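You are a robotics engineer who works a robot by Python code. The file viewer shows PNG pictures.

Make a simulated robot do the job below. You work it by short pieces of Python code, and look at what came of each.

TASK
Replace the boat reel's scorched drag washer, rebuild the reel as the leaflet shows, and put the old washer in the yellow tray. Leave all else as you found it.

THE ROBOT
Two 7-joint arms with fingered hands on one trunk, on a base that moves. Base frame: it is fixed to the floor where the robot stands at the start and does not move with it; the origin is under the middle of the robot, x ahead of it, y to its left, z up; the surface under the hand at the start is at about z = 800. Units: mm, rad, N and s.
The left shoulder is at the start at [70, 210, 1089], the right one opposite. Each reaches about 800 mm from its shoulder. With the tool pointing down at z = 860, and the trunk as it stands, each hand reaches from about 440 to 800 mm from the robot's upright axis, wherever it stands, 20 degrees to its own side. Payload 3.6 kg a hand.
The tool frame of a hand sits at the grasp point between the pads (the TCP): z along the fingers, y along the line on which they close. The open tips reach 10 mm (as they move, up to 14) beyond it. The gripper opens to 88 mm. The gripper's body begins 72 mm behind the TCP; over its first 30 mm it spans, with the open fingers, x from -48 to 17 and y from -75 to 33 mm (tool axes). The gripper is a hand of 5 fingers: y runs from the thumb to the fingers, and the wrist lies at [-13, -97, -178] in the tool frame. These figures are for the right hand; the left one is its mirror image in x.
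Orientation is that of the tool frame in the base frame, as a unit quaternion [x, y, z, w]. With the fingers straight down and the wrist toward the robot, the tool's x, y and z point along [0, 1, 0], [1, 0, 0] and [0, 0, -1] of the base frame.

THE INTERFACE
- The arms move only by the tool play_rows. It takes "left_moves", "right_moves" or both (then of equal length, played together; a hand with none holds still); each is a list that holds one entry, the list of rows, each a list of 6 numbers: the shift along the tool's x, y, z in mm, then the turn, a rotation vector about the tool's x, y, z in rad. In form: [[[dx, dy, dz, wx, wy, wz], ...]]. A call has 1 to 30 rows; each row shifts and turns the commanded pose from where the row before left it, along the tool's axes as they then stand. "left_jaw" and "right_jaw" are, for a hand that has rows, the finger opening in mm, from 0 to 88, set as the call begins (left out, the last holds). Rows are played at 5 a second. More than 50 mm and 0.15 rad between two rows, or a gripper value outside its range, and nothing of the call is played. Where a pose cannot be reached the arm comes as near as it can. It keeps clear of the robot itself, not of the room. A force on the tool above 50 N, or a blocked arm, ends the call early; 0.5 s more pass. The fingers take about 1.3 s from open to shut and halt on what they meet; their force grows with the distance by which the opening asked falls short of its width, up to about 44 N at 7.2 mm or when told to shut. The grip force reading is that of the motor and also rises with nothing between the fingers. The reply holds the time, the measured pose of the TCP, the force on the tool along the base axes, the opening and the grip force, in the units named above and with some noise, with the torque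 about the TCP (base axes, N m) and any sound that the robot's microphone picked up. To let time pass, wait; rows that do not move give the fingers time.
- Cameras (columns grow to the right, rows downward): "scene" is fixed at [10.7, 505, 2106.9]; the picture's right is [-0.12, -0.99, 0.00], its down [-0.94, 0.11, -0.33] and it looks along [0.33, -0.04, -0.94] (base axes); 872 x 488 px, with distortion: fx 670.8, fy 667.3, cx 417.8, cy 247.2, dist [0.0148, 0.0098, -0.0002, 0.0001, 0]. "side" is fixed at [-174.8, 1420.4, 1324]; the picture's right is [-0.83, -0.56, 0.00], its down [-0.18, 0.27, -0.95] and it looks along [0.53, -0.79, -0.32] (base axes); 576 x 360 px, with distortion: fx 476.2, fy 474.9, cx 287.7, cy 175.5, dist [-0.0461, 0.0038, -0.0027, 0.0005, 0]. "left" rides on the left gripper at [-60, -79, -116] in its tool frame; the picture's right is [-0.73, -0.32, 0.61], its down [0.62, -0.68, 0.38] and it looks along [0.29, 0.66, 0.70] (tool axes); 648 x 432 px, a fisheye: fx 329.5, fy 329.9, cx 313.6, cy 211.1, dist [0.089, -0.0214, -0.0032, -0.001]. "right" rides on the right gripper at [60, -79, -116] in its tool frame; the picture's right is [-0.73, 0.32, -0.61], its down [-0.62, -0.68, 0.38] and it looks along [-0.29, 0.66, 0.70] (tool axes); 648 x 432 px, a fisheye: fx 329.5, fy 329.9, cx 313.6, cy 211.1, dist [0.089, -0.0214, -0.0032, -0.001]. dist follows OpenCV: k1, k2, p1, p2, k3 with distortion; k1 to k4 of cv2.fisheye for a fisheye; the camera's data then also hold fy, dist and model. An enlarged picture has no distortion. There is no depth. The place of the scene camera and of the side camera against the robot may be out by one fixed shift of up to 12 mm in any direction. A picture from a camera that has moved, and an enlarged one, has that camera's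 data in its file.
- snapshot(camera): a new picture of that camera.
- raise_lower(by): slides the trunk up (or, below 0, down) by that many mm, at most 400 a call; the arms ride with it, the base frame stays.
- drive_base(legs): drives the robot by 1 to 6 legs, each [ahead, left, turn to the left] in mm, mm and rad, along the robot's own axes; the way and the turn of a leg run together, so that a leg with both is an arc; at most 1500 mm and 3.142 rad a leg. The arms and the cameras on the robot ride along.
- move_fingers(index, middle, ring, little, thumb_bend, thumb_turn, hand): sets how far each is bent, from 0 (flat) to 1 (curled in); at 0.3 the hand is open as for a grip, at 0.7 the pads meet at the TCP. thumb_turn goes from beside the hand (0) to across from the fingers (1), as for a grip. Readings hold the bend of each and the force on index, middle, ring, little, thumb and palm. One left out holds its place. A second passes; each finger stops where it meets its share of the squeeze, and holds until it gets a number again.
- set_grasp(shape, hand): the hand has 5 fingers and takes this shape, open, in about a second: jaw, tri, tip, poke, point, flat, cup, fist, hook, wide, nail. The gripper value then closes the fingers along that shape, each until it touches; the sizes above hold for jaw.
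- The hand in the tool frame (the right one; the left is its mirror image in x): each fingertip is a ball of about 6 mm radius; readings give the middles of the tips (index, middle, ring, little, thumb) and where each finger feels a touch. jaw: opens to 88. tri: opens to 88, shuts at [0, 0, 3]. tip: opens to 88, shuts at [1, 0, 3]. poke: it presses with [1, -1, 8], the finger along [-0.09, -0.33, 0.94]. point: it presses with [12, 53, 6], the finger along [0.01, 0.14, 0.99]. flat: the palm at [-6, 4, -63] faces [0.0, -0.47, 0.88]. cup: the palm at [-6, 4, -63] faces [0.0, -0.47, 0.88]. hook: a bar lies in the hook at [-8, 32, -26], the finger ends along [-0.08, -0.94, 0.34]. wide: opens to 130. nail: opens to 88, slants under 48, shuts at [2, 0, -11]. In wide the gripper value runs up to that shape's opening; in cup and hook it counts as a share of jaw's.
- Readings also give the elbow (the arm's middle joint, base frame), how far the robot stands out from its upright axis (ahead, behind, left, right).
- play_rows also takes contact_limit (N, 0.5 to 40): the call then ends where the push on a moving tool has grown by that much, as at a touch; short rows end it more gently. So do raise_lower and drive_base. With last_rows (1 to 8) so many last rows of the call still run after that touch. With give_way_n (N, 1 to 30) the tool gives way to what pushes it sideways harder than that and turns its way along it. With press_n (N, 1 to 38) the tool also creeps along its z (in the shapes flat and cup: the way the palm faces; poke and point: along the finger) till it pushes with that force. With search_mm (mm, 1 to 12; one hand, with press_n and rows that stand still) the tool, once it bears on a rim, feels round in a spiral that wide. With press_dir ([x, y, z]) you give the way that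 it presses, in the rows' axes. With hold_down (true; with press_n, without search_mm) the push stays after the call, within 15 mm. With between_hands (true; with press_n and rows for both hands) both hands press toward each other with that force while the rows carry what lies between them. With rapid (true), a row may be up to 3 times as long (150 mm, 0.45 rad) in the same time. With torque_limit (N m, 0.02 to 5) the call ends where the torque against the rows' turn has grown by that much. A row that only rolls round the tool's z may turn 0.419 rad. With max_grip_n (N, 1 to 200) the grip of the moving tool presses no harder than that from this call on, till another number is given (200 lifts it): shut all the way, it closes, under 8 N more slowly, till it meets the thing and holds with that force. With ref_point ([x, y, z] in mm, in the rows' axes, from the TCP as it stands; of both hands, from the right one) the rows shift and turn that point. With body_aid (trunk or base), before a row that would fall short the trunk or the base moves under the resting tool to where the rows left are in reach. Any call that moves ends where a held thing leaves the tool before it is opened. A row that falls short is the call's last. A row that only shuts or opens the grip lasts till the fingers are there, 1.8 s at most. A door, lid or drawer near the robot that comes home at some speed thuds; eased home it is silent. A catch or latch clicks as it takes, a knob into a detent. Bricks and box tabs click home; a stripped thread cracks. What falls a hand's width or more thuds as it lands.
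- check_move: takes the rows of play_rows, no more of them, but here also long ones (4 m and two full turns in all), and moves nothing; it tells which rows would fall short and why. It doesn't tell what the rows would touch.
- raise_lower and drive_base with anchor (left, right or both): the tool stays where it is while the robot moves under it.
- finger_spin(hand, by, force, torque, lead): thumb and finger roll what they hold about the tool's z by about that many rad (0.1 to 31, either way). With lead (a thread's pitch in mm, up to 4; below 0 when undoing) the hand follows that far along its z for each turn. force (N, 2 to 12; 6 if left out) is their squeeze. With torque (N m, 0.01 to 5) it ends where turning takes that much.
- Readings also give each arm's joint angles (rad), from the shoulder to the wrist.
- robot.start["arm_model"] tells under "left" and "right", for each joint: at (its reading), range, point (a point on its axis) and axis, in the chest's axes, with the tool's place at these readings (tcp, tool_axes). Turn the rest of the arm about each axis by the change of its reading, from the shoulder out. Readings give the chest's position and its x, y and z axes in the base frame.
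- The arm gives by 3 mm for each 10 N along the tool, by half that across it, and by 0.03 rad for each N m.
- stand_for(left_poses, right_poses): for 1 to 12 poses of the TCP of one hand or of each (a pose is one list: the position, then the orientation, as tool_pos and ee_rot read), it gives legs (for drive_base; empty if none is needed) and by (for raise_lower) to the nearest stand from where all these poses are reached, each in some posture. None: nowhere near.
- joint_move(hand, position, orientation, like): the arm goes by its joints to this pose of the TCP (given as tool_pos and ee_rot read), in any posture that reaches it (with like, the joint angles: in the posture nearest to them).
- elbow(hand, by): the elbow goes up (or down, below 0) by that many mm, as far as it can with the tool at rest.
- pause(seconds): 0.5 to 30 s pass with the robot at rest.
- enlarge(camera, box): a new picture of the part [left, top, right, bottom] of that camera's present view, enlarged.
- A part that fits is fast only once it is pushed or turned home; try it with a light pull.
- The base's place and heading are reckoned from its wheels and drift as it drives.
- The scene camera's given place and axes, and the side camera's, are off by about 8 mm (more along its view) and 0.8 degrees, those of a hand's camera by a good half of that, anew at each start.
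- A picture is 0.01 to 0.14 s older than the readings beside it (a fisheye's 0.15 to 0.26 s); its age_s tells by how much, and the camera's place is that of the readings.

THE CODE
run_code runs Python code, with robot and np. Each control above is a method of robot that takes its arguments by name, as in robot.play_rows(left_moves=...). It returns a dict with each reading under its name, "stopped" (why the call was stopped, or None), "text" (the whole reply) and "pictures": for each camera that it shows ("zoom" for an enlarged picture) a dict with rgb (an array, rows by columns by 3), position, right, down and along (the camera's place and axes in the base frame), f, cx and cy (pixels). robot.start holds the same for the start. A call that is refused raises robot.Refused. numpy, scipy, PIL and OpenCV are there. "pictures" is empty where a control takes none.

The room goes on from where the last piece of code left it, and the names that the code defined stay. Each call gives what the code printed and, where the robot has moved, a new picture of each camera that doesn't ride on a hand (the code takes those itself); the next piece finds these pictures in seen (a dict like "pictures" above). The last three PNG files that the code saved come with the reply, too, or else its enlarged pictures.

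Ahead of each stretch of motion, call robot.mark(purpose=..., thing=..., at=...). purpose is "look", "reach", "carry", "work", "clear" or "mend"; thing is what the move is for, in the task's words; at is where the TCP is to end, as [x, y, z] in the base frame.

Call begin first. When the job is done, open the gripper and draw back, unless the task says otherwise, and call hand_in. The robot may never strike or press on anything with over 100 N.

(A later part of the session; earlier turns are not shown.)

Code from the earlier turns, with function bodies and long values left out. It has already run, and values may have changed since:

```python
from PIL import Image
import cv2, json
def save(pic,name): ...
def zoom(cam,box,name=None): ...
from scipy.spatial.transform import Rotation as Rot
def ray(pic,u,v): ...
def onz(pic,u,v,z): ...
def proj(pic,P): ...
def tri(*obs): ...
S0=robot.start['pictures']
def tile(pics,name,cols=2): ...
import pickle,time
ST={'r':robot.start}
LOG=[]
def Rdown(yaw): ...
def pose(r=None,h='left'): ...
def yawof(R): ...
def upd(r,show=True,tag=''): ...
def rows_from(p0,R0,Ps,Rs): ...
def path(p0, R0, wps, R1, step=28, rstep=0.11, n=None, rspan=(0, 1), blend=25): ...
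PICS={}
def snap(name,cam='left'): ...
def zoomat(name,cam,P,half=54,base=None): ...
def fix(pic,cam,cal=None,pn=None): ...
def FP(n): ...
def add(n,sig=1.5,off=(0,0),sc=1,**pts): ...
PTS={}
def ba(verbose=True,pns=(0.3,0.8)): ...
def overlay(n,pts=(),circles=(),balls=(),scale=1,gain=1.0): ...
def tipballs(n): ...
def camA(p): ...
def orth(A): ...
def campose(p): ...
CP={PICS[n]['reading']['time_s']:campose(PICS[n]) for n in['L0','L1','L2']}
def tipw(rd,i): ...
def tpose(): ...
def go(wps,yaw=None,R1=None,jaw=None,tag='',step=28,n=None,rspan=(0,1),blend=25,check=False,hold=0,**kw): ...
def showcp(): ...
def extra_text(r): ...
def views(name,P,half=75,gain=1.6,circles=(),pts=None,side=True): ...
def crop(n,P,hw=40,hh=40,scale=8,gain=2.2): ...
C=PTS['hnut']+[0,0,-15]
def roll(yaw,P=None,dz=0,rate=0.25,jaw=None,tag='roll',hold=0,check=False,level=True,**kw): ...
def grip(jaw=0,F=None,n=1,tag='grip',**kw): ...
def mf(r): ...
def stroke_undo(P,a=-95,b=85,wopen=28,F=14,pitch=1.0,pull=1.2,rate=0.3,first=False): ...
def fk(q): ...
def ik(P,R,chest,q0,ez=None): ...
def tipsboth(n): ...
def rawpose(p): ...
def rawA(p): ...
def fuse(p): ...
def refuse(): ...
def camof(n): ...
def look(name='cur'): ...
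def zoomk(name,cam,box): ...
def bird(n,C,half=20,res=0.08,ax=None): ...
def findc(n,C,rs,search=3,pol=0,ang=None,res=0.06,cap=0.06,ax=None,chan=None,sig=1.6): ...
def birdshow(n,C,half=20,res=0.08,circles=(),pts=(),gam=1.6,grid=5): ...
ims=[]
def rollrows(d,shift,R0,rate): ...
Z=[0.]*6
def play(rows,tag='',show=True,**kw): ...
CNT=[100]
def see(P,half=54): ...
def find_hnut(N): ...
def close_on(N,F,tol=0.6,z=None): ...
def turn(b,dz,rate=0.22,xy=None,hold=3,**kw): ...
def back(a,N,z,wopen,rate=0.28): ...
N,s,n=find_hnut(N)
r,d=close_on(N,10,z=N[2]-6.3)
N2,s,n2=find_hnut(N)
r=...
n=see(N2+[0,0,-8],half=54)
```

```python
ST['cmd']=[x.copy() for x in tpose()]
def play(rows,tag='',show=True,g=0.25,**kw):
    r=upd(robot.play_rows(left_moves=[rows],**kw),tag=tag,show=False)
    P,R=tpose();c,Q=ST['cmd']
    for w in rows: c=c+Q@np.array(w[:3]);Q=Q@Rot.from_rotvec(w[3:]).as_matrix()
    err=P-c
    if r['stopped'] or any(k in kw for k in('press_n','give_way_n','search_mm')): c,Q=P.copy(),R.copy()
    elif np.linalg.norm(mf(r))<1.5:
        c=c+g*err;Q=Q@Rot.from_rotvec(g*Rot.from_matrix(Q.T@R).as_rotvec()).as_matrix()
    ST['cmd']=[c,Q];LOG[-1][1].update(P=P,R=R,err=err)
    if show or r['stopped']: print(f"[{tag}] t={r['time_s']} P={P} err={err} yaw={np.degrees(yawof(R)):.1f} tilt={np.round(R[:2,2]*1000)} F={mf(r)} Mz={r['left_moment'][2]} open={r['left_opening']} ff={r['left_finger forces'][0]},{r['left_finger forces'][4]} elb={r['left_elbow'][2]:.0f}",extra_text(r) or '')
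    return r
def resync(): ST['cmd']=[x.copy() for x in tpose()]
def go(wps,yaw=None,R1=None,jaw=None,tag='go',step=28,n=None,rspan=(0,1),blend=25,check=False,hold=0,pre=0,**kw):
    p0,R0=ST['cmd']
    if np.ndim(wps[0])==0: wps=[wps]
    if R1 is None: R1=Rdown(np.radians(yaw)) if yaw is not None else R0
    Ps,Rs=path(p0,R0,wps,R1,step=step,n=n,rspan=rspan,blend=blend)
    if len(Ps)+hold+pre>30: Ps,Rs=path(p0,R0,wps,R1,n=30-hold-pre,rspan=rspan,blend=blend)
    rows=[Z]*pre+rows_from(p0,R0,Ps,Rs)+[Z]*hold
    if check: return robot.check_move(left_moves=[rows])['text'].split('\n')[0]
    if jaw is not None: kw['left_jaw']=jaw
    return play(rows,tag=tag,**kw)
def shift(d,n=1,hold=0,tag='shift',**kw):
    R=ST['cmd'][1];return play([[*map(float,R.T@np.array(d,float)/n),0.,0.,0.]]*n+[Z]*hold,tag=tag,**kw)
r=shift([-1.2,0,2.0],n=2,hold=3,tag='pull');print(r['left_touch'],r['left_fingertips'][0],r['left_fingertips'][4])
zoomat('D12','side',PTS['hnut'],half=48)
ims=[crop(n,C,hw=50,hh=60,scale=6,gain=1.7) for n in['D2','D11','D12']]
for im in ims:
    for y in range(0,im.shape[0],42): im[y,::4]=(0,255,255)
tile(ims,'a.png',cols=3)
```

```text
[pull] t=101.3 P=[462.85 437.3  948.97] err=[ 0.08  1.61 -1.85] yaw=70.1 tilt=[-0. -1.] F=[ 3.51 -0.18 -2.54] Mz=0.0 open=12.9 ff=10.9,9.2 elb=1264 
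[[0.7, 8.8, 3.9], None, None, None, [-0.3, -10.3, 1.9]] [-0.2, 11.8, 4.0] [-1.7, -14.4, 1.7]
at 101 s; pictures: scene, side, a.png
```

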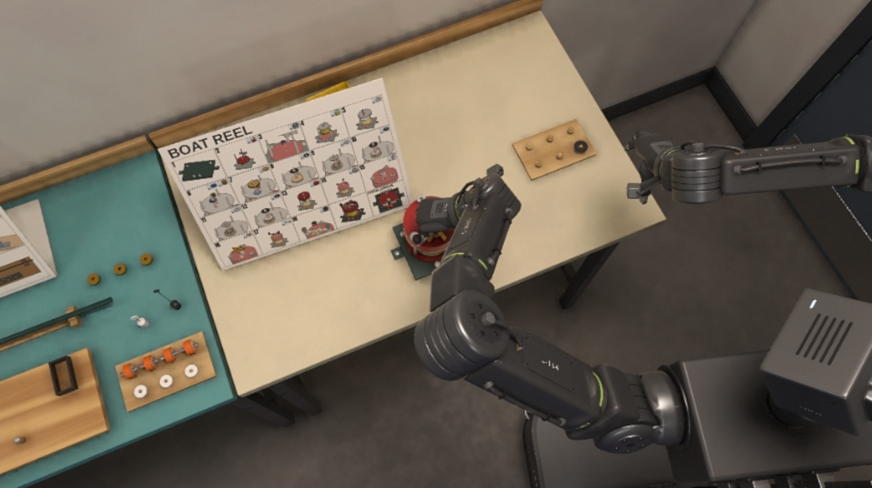

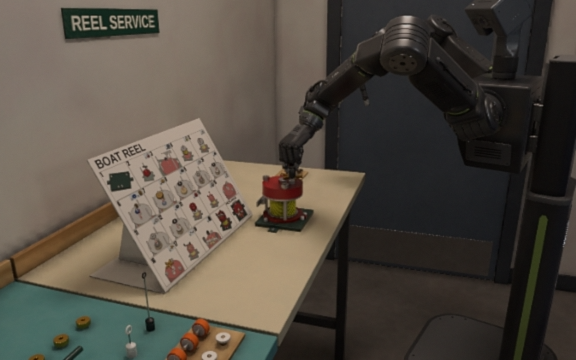

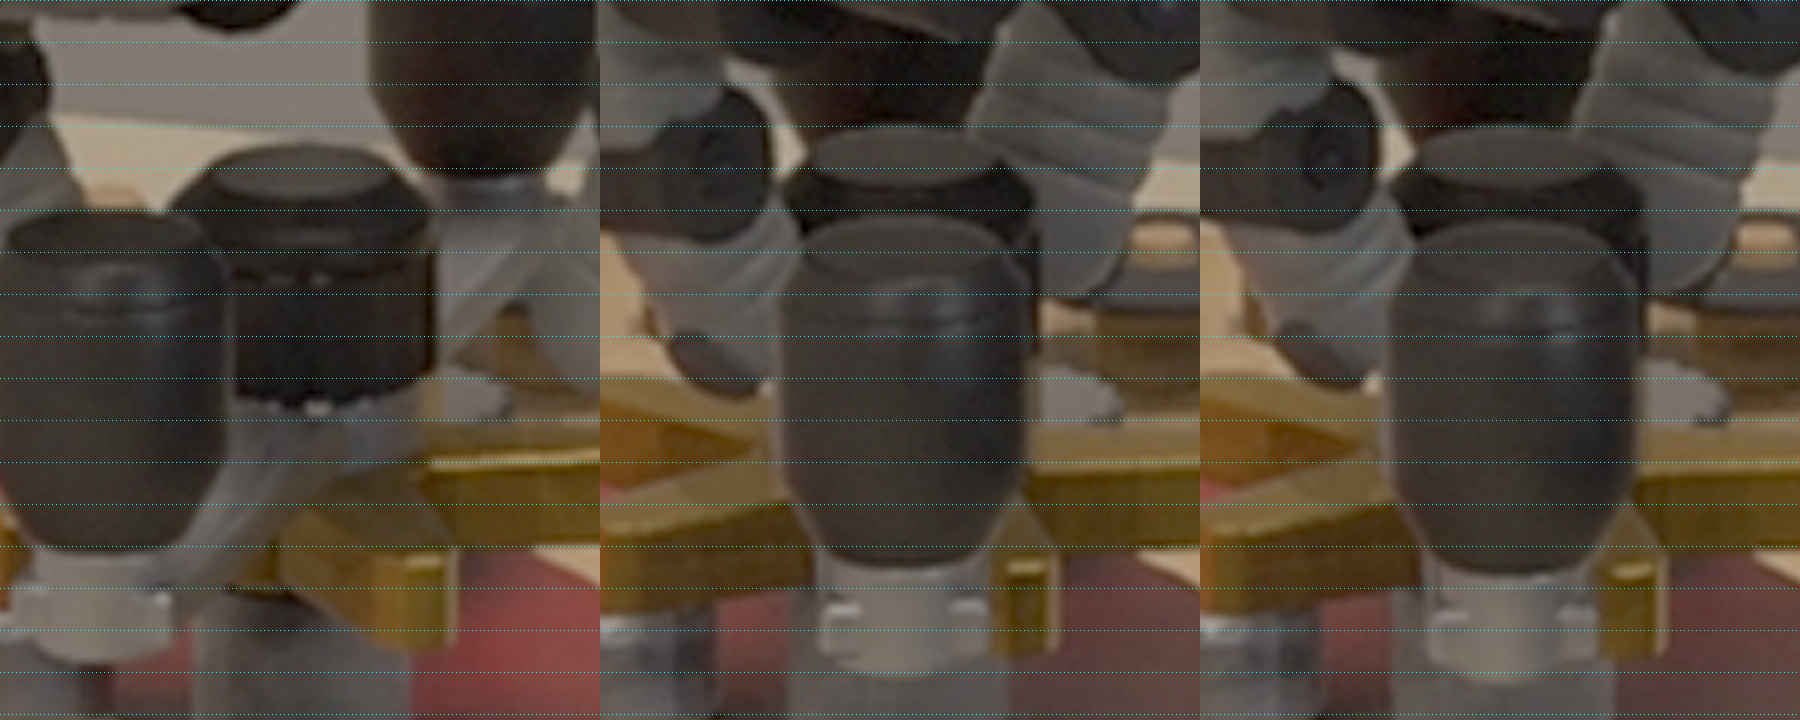

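```python
def rollabout(d,pivot,shift,rate):
    # rows that roll the commanded pose by d (about base z) round a vertical axis through pivot, plus a shift
    c,Q=ST['cmd'];n=int(max(2,np.ceil(abs(d)/rate+1)))
    v=np.minimum(1,np.minimum(np.arange(n)+0.7,n-np.arange(n)-0.3)/2);s=np.cumsum(v/v.sum());rows=[];p=c.copy();R=Q.copy();last=0
    pv=np.array([pivot[0],pivot[1],c[2]])
    for x in s:
        pn=pv+Rot.from_rotvec([0,0,d*x]).apply(c-pv)+np.array(shift)*x;rv=np.array([0,0,-d*(x-last)])
        rows.append([*map(float,R.T@(pn-p)),*map(float,rv)]);p=pn;R=R@Rot.from_rotvec(rv).as_matrix();last=x
    return rows
def levelrow(d=(0,0,0)):
    c,Q=ST['cmd'];tilt=Rot.from_matrix(Q.T@Rdown(yawof(Q))).as_rotvec()
    return [*map(float,Q.T@np.array(d,float)),*map(float,tilt)]
class Job: pass
def stroke(J,sgn=-1,opened=False,pull=2.5,**kw):
    # sgn -1 undoes (a->b), +1 does up (b->a)
    y0,y1=(J.a,J.b) if sgn<0 else (J.b,J.a)
    if not opened:
        c,Q=ST['cmd'];tgt=np.array([J.N[0],J.N[1],J.N[2]-J.dz])+J.ea
        d=np.radians(y0)-yawof(Q)
        r=play([levelrow([0,0,tgt[2]-c[2]])]+rollabout(d,c,(tgt-c)*[1,1,0],J.rb)+[Z]*2,tag='back',left_jaw=J.w,show=False,g=0.15)
        if r['stopped']: return r,'stop'
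    N,s,n=J.find(J.N);P,R=tpose();off=N-P-[0,0,J.dz];ot=R.T@off
    J.last=n
    print(f'  nut {N} score {s} off(tool) {ot} err {LOG[-1][1].get("err")}')
    if s<J.smin or np.linalg.norm(ot[:2])>3.5: return ST['r'],'lost'
    J.N[:2]=N[:2];c,Q=ST['cmd']
    want=c+off-np.array([J.N[0],J.N[1],J.N[2]-J.dz]);J.ea=0.5*J.ea+0.5*want
    rows=[Z]
    if abs(ot[0])>0.9 or abs(ot[1])>1.5 or abs(ot[2])>1.5:
        rows=[levelrow(off*0.85),Z];off=off*0.15
    r=play(rows+[Z],tag='close',left_jaw=0,max_grip_n=J.F,show=False,g=0)
    if min(r['left_finger forces'][0],r['left_finger forces'][4])<0.4*J.F: r=play([Z,Z],tag='close2',show=False,g=0)
    t=r.get('left_touch');print('  closed',r['left_opening'],r['left_finger forces'][0],r['left_finger forces'][4],t and t[0],t and t[4],r['left_contact_force'])
    if not t or t[0] is None or t[4] is None: return r,'nogrip'
    c,Q=ST['cmd'];d=np.radians(y1)-yawof(Q);rise=J.pitch*d/2/np.pi
    rows=rollabout(d,c+off,np.array([0,0,rise])+J.eb,J.rf)
    if pull: rows[-1][2]-=pull/2;rows[-2][2]-=pull/2
    r=play(rows+[Z]*3,tag='turn',g=0,**kw);F=mf(r)
    done=(yawof(tpose()[1])-np.radians(y0))
    J.N[2]+=J.pitch*done/2/np.pi;J.turned+=done/2/np.pi
    if r['stopped']: return r,'stop'
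    if np.linalg.norm(F[:2])>5: return r,'side'
    J.eb[:2]+=np.clip(F[:2]*0.15,-.5,.5)
    if pull and F[2]>-1.0: return r,'free?'
    return r,'ok'
H=Job();H.N=np.array([463,435.5,954.0]);H.dz=6.3;H.a=-45;H.b=70;H.w=28;H.F=8;H.pitch=1.0;H.ea=np.zeros(3);H.eb=np.zeros(3);H.rb=.28;H.rf=.22;H.find=find_hnut;H.smin=.5;H.turned=1.3
for i in range(3):
    r,st=stroke(H);print(st,round(H.turned,2),H.N,H.ea,H.eb)
    if st!='ok':break
zoomat('D12','side',PTS['hnut'],half=48)
ims=[crop(n,C,hw=50,hh=60,scale=6,gain=1.7) for n in['D2','D11','D12']]
for im in ims:
    for y in range(0,im.shape[0],42): im[y,::4]=(0,255,255)
tile(ims,'a.png',cols=3)
```

```text
nut [463.26 435.69 954.  ] score 0.68 off(tool) [0.78 1.4  1.39] err [-1.28  0.64  1.38]
  closed 16.1 7.8 6.5 [-1.3, 11.0, 3.1] [0.0, -8.9, 2.0] [0.7, -1.1, -0.5]
[turn] t=108.7 P=[463.07 435.38 949.4 ] err=[-1.53  1.82 -1.32] yaw=70.0 tilt=[-4. -4.] F=[-0.21  1.5  -2.64] Mz=-0.04 open=14.7 ff=8.1,6.2 elb=1272 
ok 1.62 [463.26 435.69 954.32] [ 0.54 -0.27 -0.59] [-0.03  0.22  0.  ]
  nut [464.2  435.79 954.32] score 0.69 off(tool) [-0.09  0.54 -0.07] err [0.08 0.81 0.51]
  closed 14.3 8.8 7.1 [-0.5, 8.7, 3.8] [0.1, -9.8, 1.9] [0.9, -1.2, 0.7]
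[turn] t=116.1 P=[462.67 436.78 948.73] err=[-1.16  1.93 -1.6 ] yaw=70.1 tilt=[-0. -0.] F=[-0.54  2.38 -3.27] Mz=-0.03 open=13.6 ff=7.4,6.9 elb=1273 
ok 1.94 [464.2  435.79 954.64] [ 0.24 -0.48 -0.51] [-0.11  0.58  0.  ]
  nut [463.74 434.8  954.64] score 0.72 off(tool) [-1.06 -0.54 -1.07] err [ 0.43 -0.14 -0.56]
  closed 17.3 6.1 6.3 [0.3, 10.5, 2.8] [-1.3, -8.9, 1.6] [0.1, 0.8, -0.4]
[turn] t=123.0 P=[460.98 436.35 949.84] err=[-2.17  0.72 -1.63] yaw=70.2 tilt=[-3.  6.] F=[-0.96 -1.48 -3.26] Mz=-0.01 open=15.9 ff=5.6,7.2 elb=1274 
ok 2.26 [463.74 434.8  954.96] [-0.06 -0.18 -0.02] [-0.26  0.36  0.  ]
at 123 s; pictures: scene, side, a.png
```

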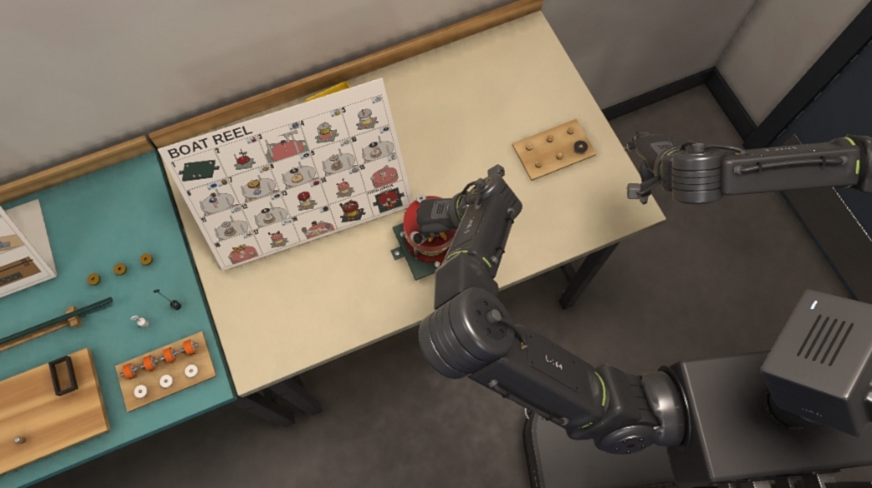

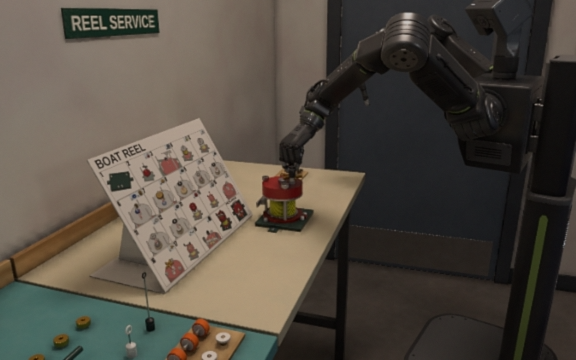

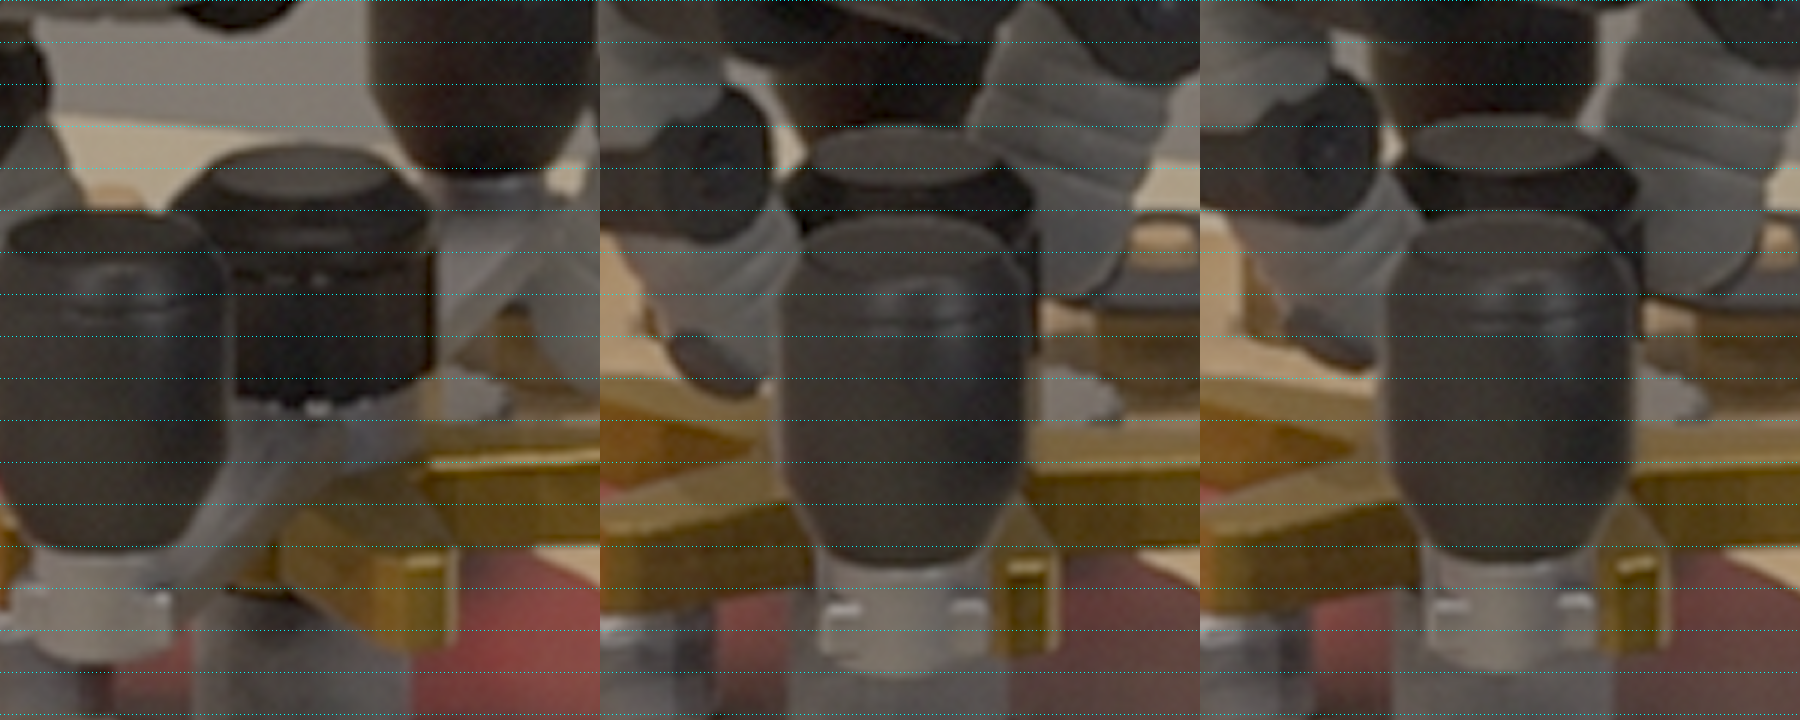

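```python
def sidecmp(names,Cc,**k):
    ims=[crop(n,Cc,hw=k.get('hw',50),hh=k.get('hh',60),scale=6,gain=1.7) for n in names]
    for im in ims:
        for y in range(0,im.shape[0],42): im[y,::4]=(0,255,255)
    tile(ims,'a.png',cols=3)
for i in range(8):
    r,st=stroke(H);print(st,round(H.turned,2),H.N)
    if st!='ok':break
zoomat('D13','side',PTS['hnut'],half=48);sidecmp(['D2','D12','D13'],C)
```

```text
nut [462.69 435.57 954.96] score 0.75 off(tool) [-0.39 -0.78 -1.27] err [-0.16  0.67 -1.25]
  closed 14.2 7.4 8.5 [-0.6, 10.0, 2.5] [0.1, -8.5, 3.0] [0.1, 0.4, -0.2]
[turn] t=130.4 P=[460.95 436.01 949.08] err=[-1.53 -0.22 -2.2 ] yaw=70.2 tilt=[-5. -0.] F=[ 0.35 -1.35 -3.82] Mz=0.0 open=15.0 ff=7.3,8.0 elb=1270 
ok 2.58 [462.69 435.57 955.28]
  nut [461.51 435.67 955.28] score 0.74 off(tool) [-0.04 -0.55 -0.18] err [-0.79  0.12 -0.7 ]
  closed 15.4 7.1 7.4 [1.6, 10.2, 2.9] [-0.3, -10.6, 2.3] [-1.2, -1.7, -0.3]
[turn] t=137.8 P=[460.1  436.43 949.82] err=[-2.02  0.18 -2.39] yaw=70.0 tilt=[-5. -0.] F=[-1.43 -1.28 -2.78] Mz=-0.02 open=16.0 ff=6.2,8.1 elb=1269 
ok 2.9 [461.51 435.67 955.6 ]
  nut [462.88 436.94 955.6 ] score 0.75 off(tool) [ 0.89  0.17 -0.3 ] err [ 0.26  0.99 -0.86]
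  closed 15.6 6.7 7.0 [0.6, 10.2, 3.2] [-0.9, -9.7, 2.4] [-0.2, 0.0, 0.3]
[turn] t=145.2 P=[462.21 435.38 950.25] err=[-0.81 -0.22 -2.3 ] yaw=70.1 tilt=[-3. -1.] F=[-0.17 -1.76 -3.4 ] Mz=-0.02 open=15.2 ff=5.9,7.4 elb=1278 
ok 3.22 [462.88 436.94 955.92]
  nut [462.06 435.16 955.92] score 0.73 off(tool) [-1.52  0.28 -0.62] err [-0.01  0.04 -1.27]
  closed 18.7 4.5 4.1 [0.5, 9.5, 2.7] [-1.6, -8.7, 2.6] [-0.6, 0.0, -0.2]
[turn] t=151.9 P=[459.25 436.15 951.65] err=[-2.15  1.28 -1.77] yaw=70.2 tilt=[-5.  1.] F=[-1.33  0.91 -2.98] Mz=-0.01 open=17.1 ff=6.0,5.9 elb=1268 
ok 3.54 [462.06 435.16 956.24]
  nut [463.7  435.12 956.24] score 0.7 off(tool) [0.88 1.45 0.73] err [-0.05  0.65 -0.13]
  closed 15.1 7.7 6.3 [0.4, 10.5, 2.7] [0.5, -9.7, 1.4] [0.5, -1.9, -0.3]
[turn] t=159.1 P=[463.07 435.15 951.31] err=[-0.35  2.41 -2.29] yaw=70.0 tilt=[2. 4.] F=[-0.34  0.76 -1.9 ] Mz=-0.02 open=15.8 ff=7.3,6.6 elb=1260 
ok 3.86 [463.7  435.12 956.56]
  nut [463.02 435.72 956.56] score 0.73 off(tool) [-0.49 -0.82 -0.73] err [ 0.22  0.79 -1.21]
  closed 16.7 6.7 6.3 [0.5, 9.4, 3.5] [-1.6, -10.6, 1.4] [0.0, -0.6, -0.1]
[turn] t=166.7 P=[460.2  437.29 951.58] err=[-1.76  1.36 -1.8 ] yaw=69.8 tilt=[-3. -2.] F=[-1.1   0.13 -0.24] Mz=0.01 open=15.4 ff=2.9,2.7 elb=1272 
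free? 4.18 [463.02 435.72 956.88]
at 167 s; pictures: scene, side, a.png
```

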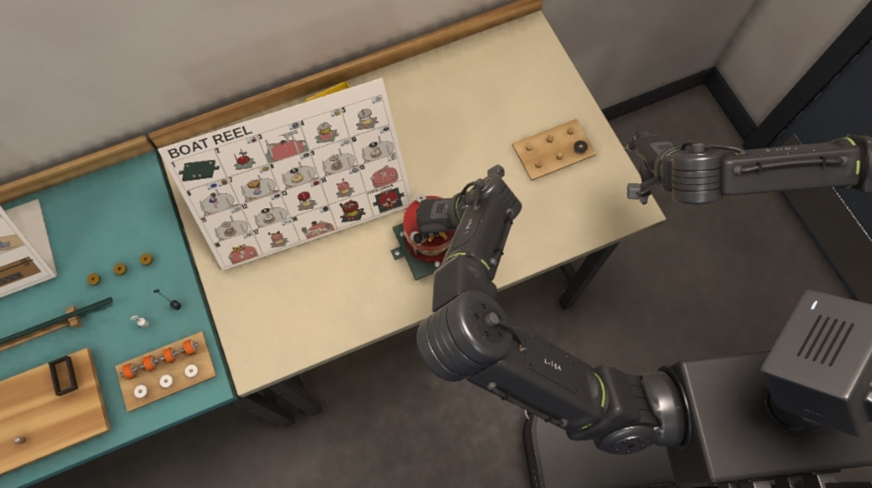

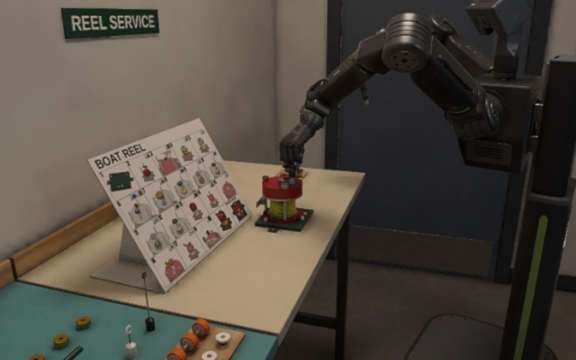

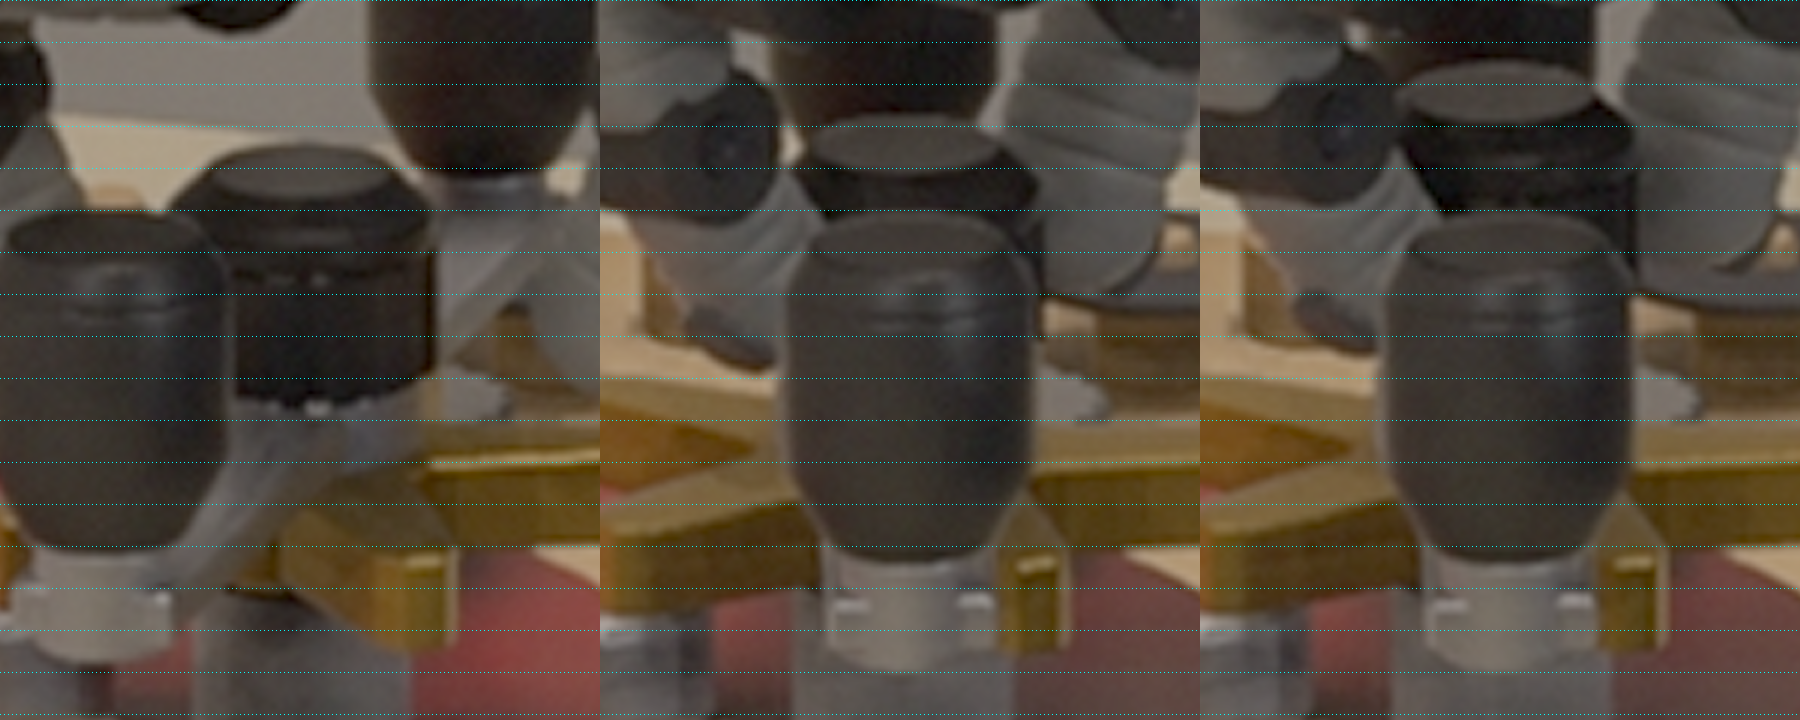

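```python
r=ST['r'];print(r['left_touch'],r['left_fingertips'],r['left_grip_force'],r['left_bend'])
n=see(tpose()[0],half=54)
Image.fromarray(overlay(n,balls=tipballs(n),gain=2.2,scale=1.5)).save('a.png')
print(findc(n,[463,435.7,958.7],[7.06],search=4))
```

```text
[[-1.6, 9.2, 4.0], None, None, None, [-1.9, -10.1, 1.7]] [[-0.4, 12.6, 3.1], [6.4, -3.6, -47.0], [20.9, -3.5, -54.0], [29.9, -6.5, -58.6], [0.4, -14.4, 2.7]] 3.4 [0.63, 0.99, 1.0, 1.0, 0.63, 1.0]
(array([462.59, 434.88, 958.7 ]), np.float64(7.06), 0.9)
at 167 s; pictures: a.png
```

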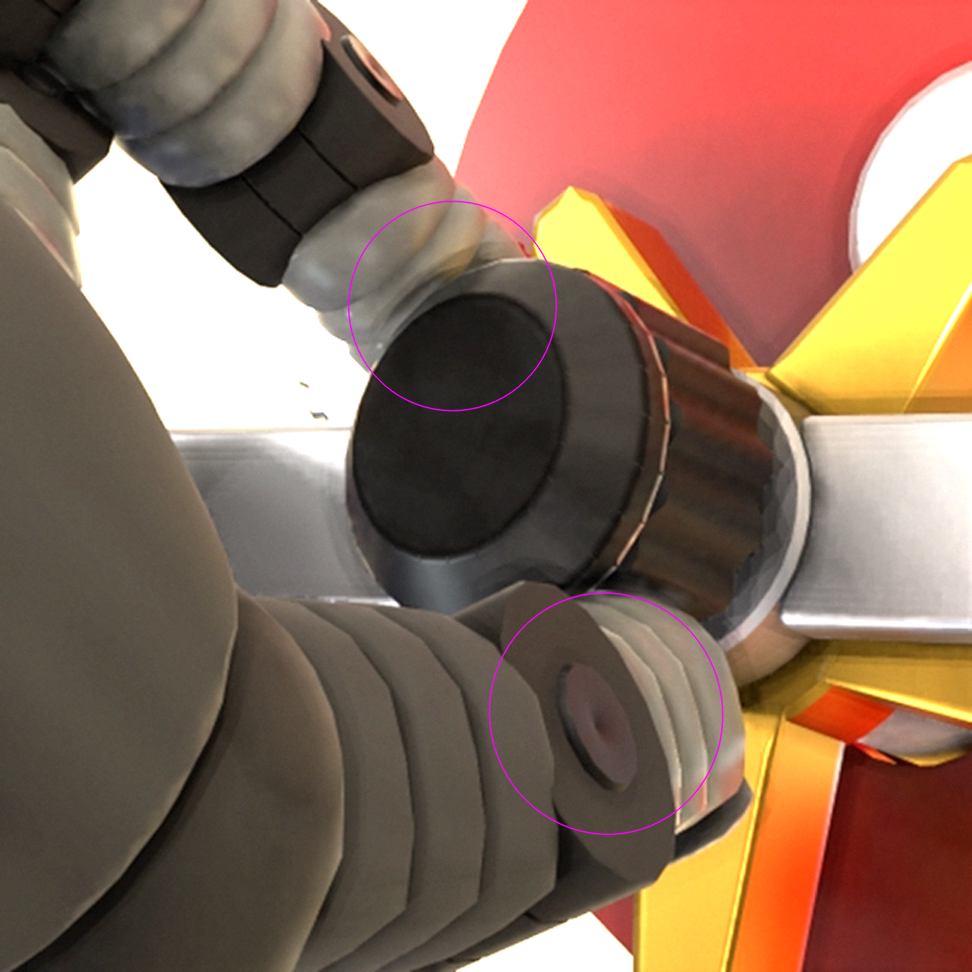

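```python
O=np.array([488,442.1,0]);HD=np.radians(15.8);nn=np.array([np.cos(HD),np.sin(HD),0]);tt=np.array([-np.sin(HD),np.cos(HD),0])
def T(n,t,z): return O+n*nn+t*tt+np.array([0,0,z])
SP={'hnut':T(-65,-135,0)}
robot.mark(purpose='carry',thing='handle nut',at=list(map(float,SP['hnut']+[0,0,813])))
r=shift([0,0,24],n=5,hold=1,tag='lift');print(r['left_touch'])
P,R=tpose();n=see(P,half=70)
c=findc(n,P+[2,-2,7],[7.06],search=5);print(c,R.T@(c[0]-P))
Image.fromarray(overlay(n,gain=2.0,scale=1.5)).save('a.png')
print(go([[470,400,990],SP['hnut']+[0,0,990],SP['hnut']+[0,0,830]],yaw=16,check=True))
```

```text
[lift] t=168.2 P=[460.94 436.78 976.29] err=[-1.02  0.84 -1.09] yaw=69.8 tilt=[-2. -1.] F=[ 1.  -0.6  0.6] Mz=-0.02 open=16.5 ff=3.2,3.1 elb=1279 
[[-0.4, 10.0, 2.8], None, None, None, [-2.0, -9.7, 1.2]]
(array([463.89, 433.83, 983.29]), np.float64(7.06), 0.79) [-3.77 -1.76 -7.  ]
every row is in reach
at 168 s; pictures: scene, side, a.png
```

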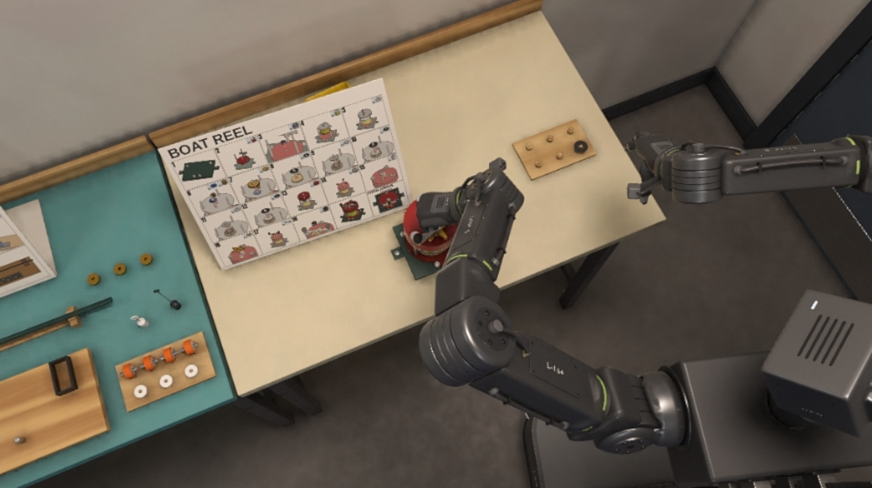

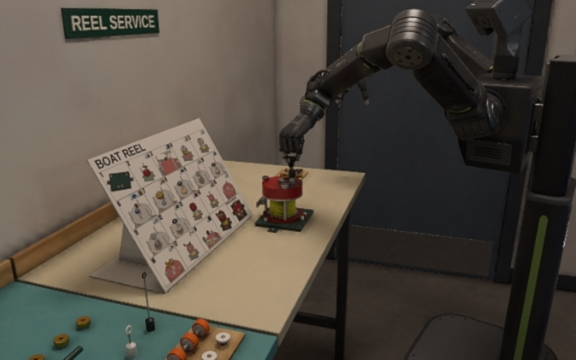

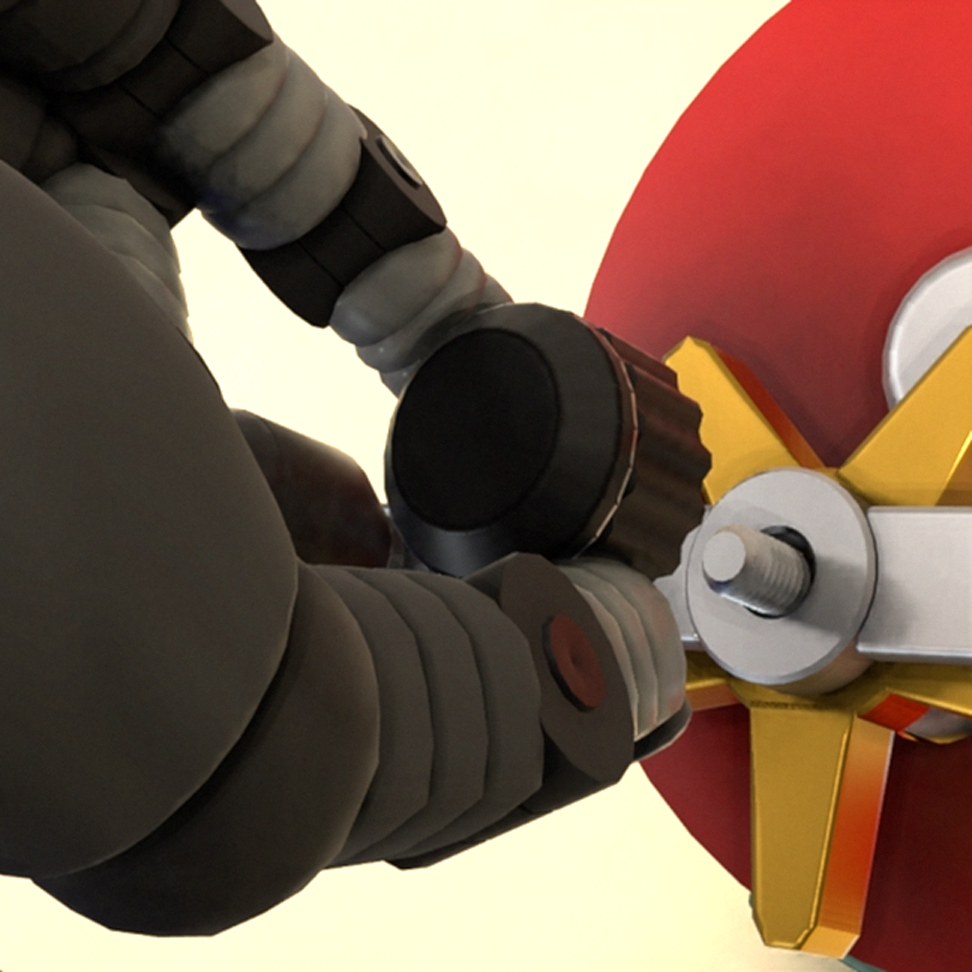

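```python
NSTUD=n;zoomat('D14','side',PTS['hnut'],half=48)
p=SP['hnut']
r=go([[463,420,992],p+[0,0,985],p+[0,0,824]],yaw=16,tag='carry',rspan=(0,.7),blend=45,step=30);print(r['left_touch'])
def touchdown(maxd,lim=1.5,stepmm=1.5,tag='touch',**kw):
    n=int(np.ceil(maxd/stepmm));return shift([0,0,-maxd],n=n,tag=tag,contact_limit=lim,**kw)
r=touchdown(18);print(r['left_touch'])
P,R=tpose();n=see(P,half=70)
Image.fromarray(overlay(n,gain=2.0,scale=1.5)).save('a.png')
```

```text
[carry] t=170.9 P=[461.5  294.53 927.86] err=[ -0.71   0.03 103.86] yaw=20.8 tilt=[-4.  2.] F=[0.5 0.1 0. ] Mz=0.04 open=0.2 ff=0.0,0.0 elb=1255 ['heard: thud', 'stopped in row 12 (left hand): the held thing left the tool; the commanded pose is now the measured one']
Traceback (most recent call last):
  File "code42", line 4, in <module>
    r=go([[463,420,992],p+[0,0,985],p+[0,0,824]],yaw=16,tag='carry',rspan=(0,.7),blend=45,step=30);print(r['left_touch'])
                                                                                                         ~^^^^^^^^^^^^^^
KeyError: 'left_touch'
at 171 s; pictures: scene, side, 262_zoom.png
```

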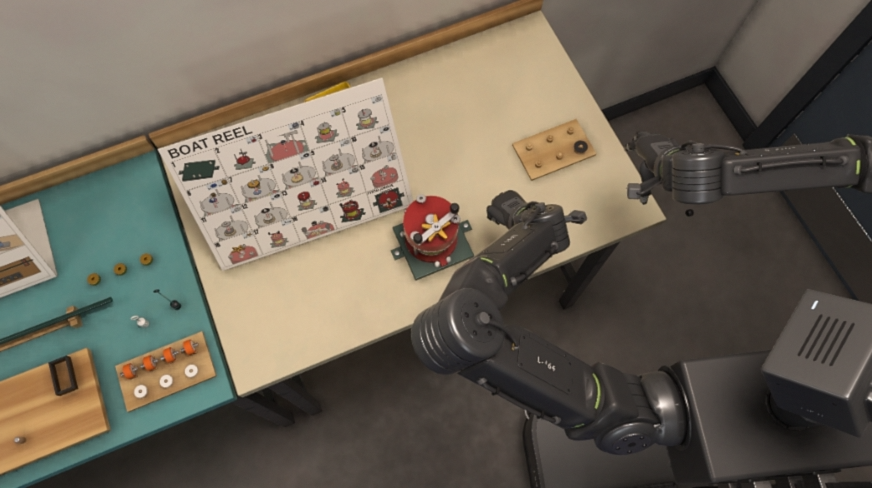

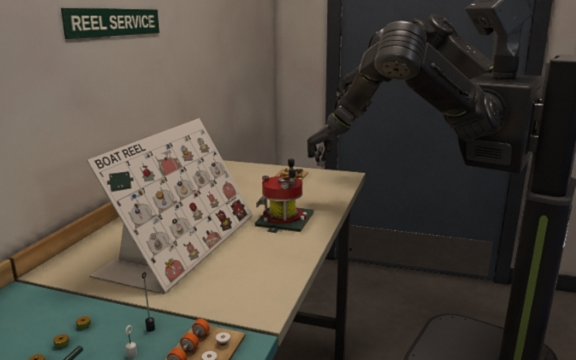

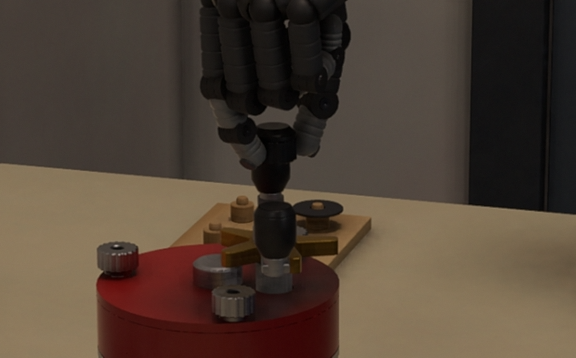

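```python
z=zoomk('S1','scene',[620,160,780,260]);save(z,'a.png')
p=snap('S1full','scene');save(p,'b.png')
print(onz(FP('S1full'),689,212,8))
```

```text
[ 772.96 -469.06    8.  ]
at 174 s; pictures: a.png, b.png
```

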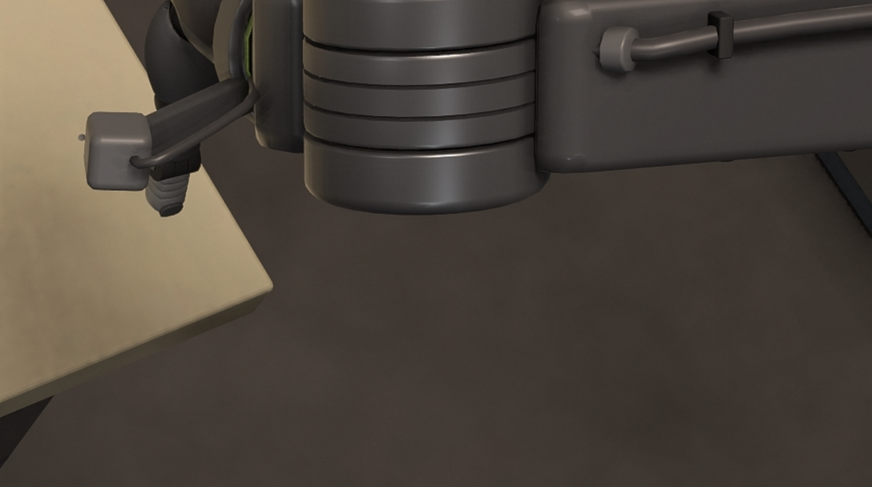

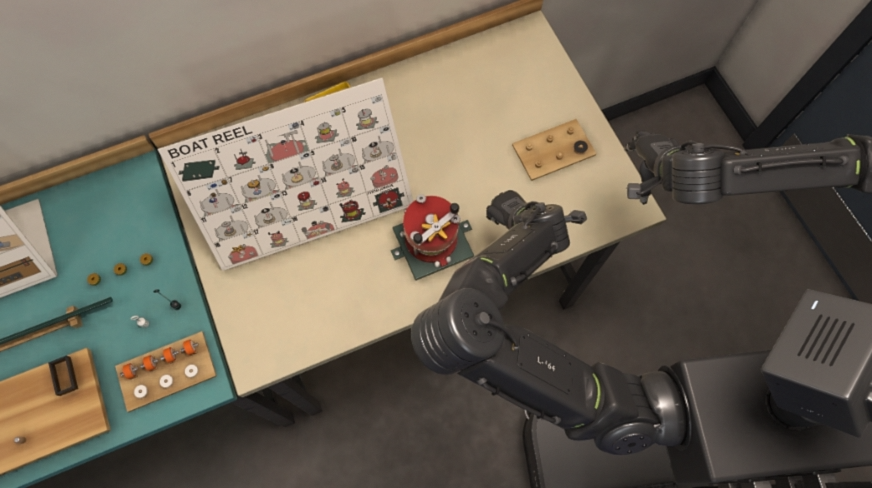

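```python
time.sleep(3)
a=snap('R1','right');b=snap('L15','left')
tile([np.clip(255*(a['rgb']/255.)**.6,0,255),np.clip(255*(b['rgb']/255.)**.6,0,255)],'a.png')
p=snap('S2','scene')
d=np.abs(p['rgb'].astype(float)-S0['scene']['rgb']).mean(2)
Image.fromarray(np.clip(cv2.GaussianBlur(d,(0,0),.8)*10,0,255).astype(np.uint8)).resize((1744,976)).save('b.png')
z=zoomk('S2a','scene',[590,0,872,300]);Image.fromarray(np.clip(255*(z['rgb']/255.)**.55,0,255).astype(np.uint8)).resize((1744,974)).save('c.png')
```

```text
at 178 s; pictures: a.png, b.png, c.png
```

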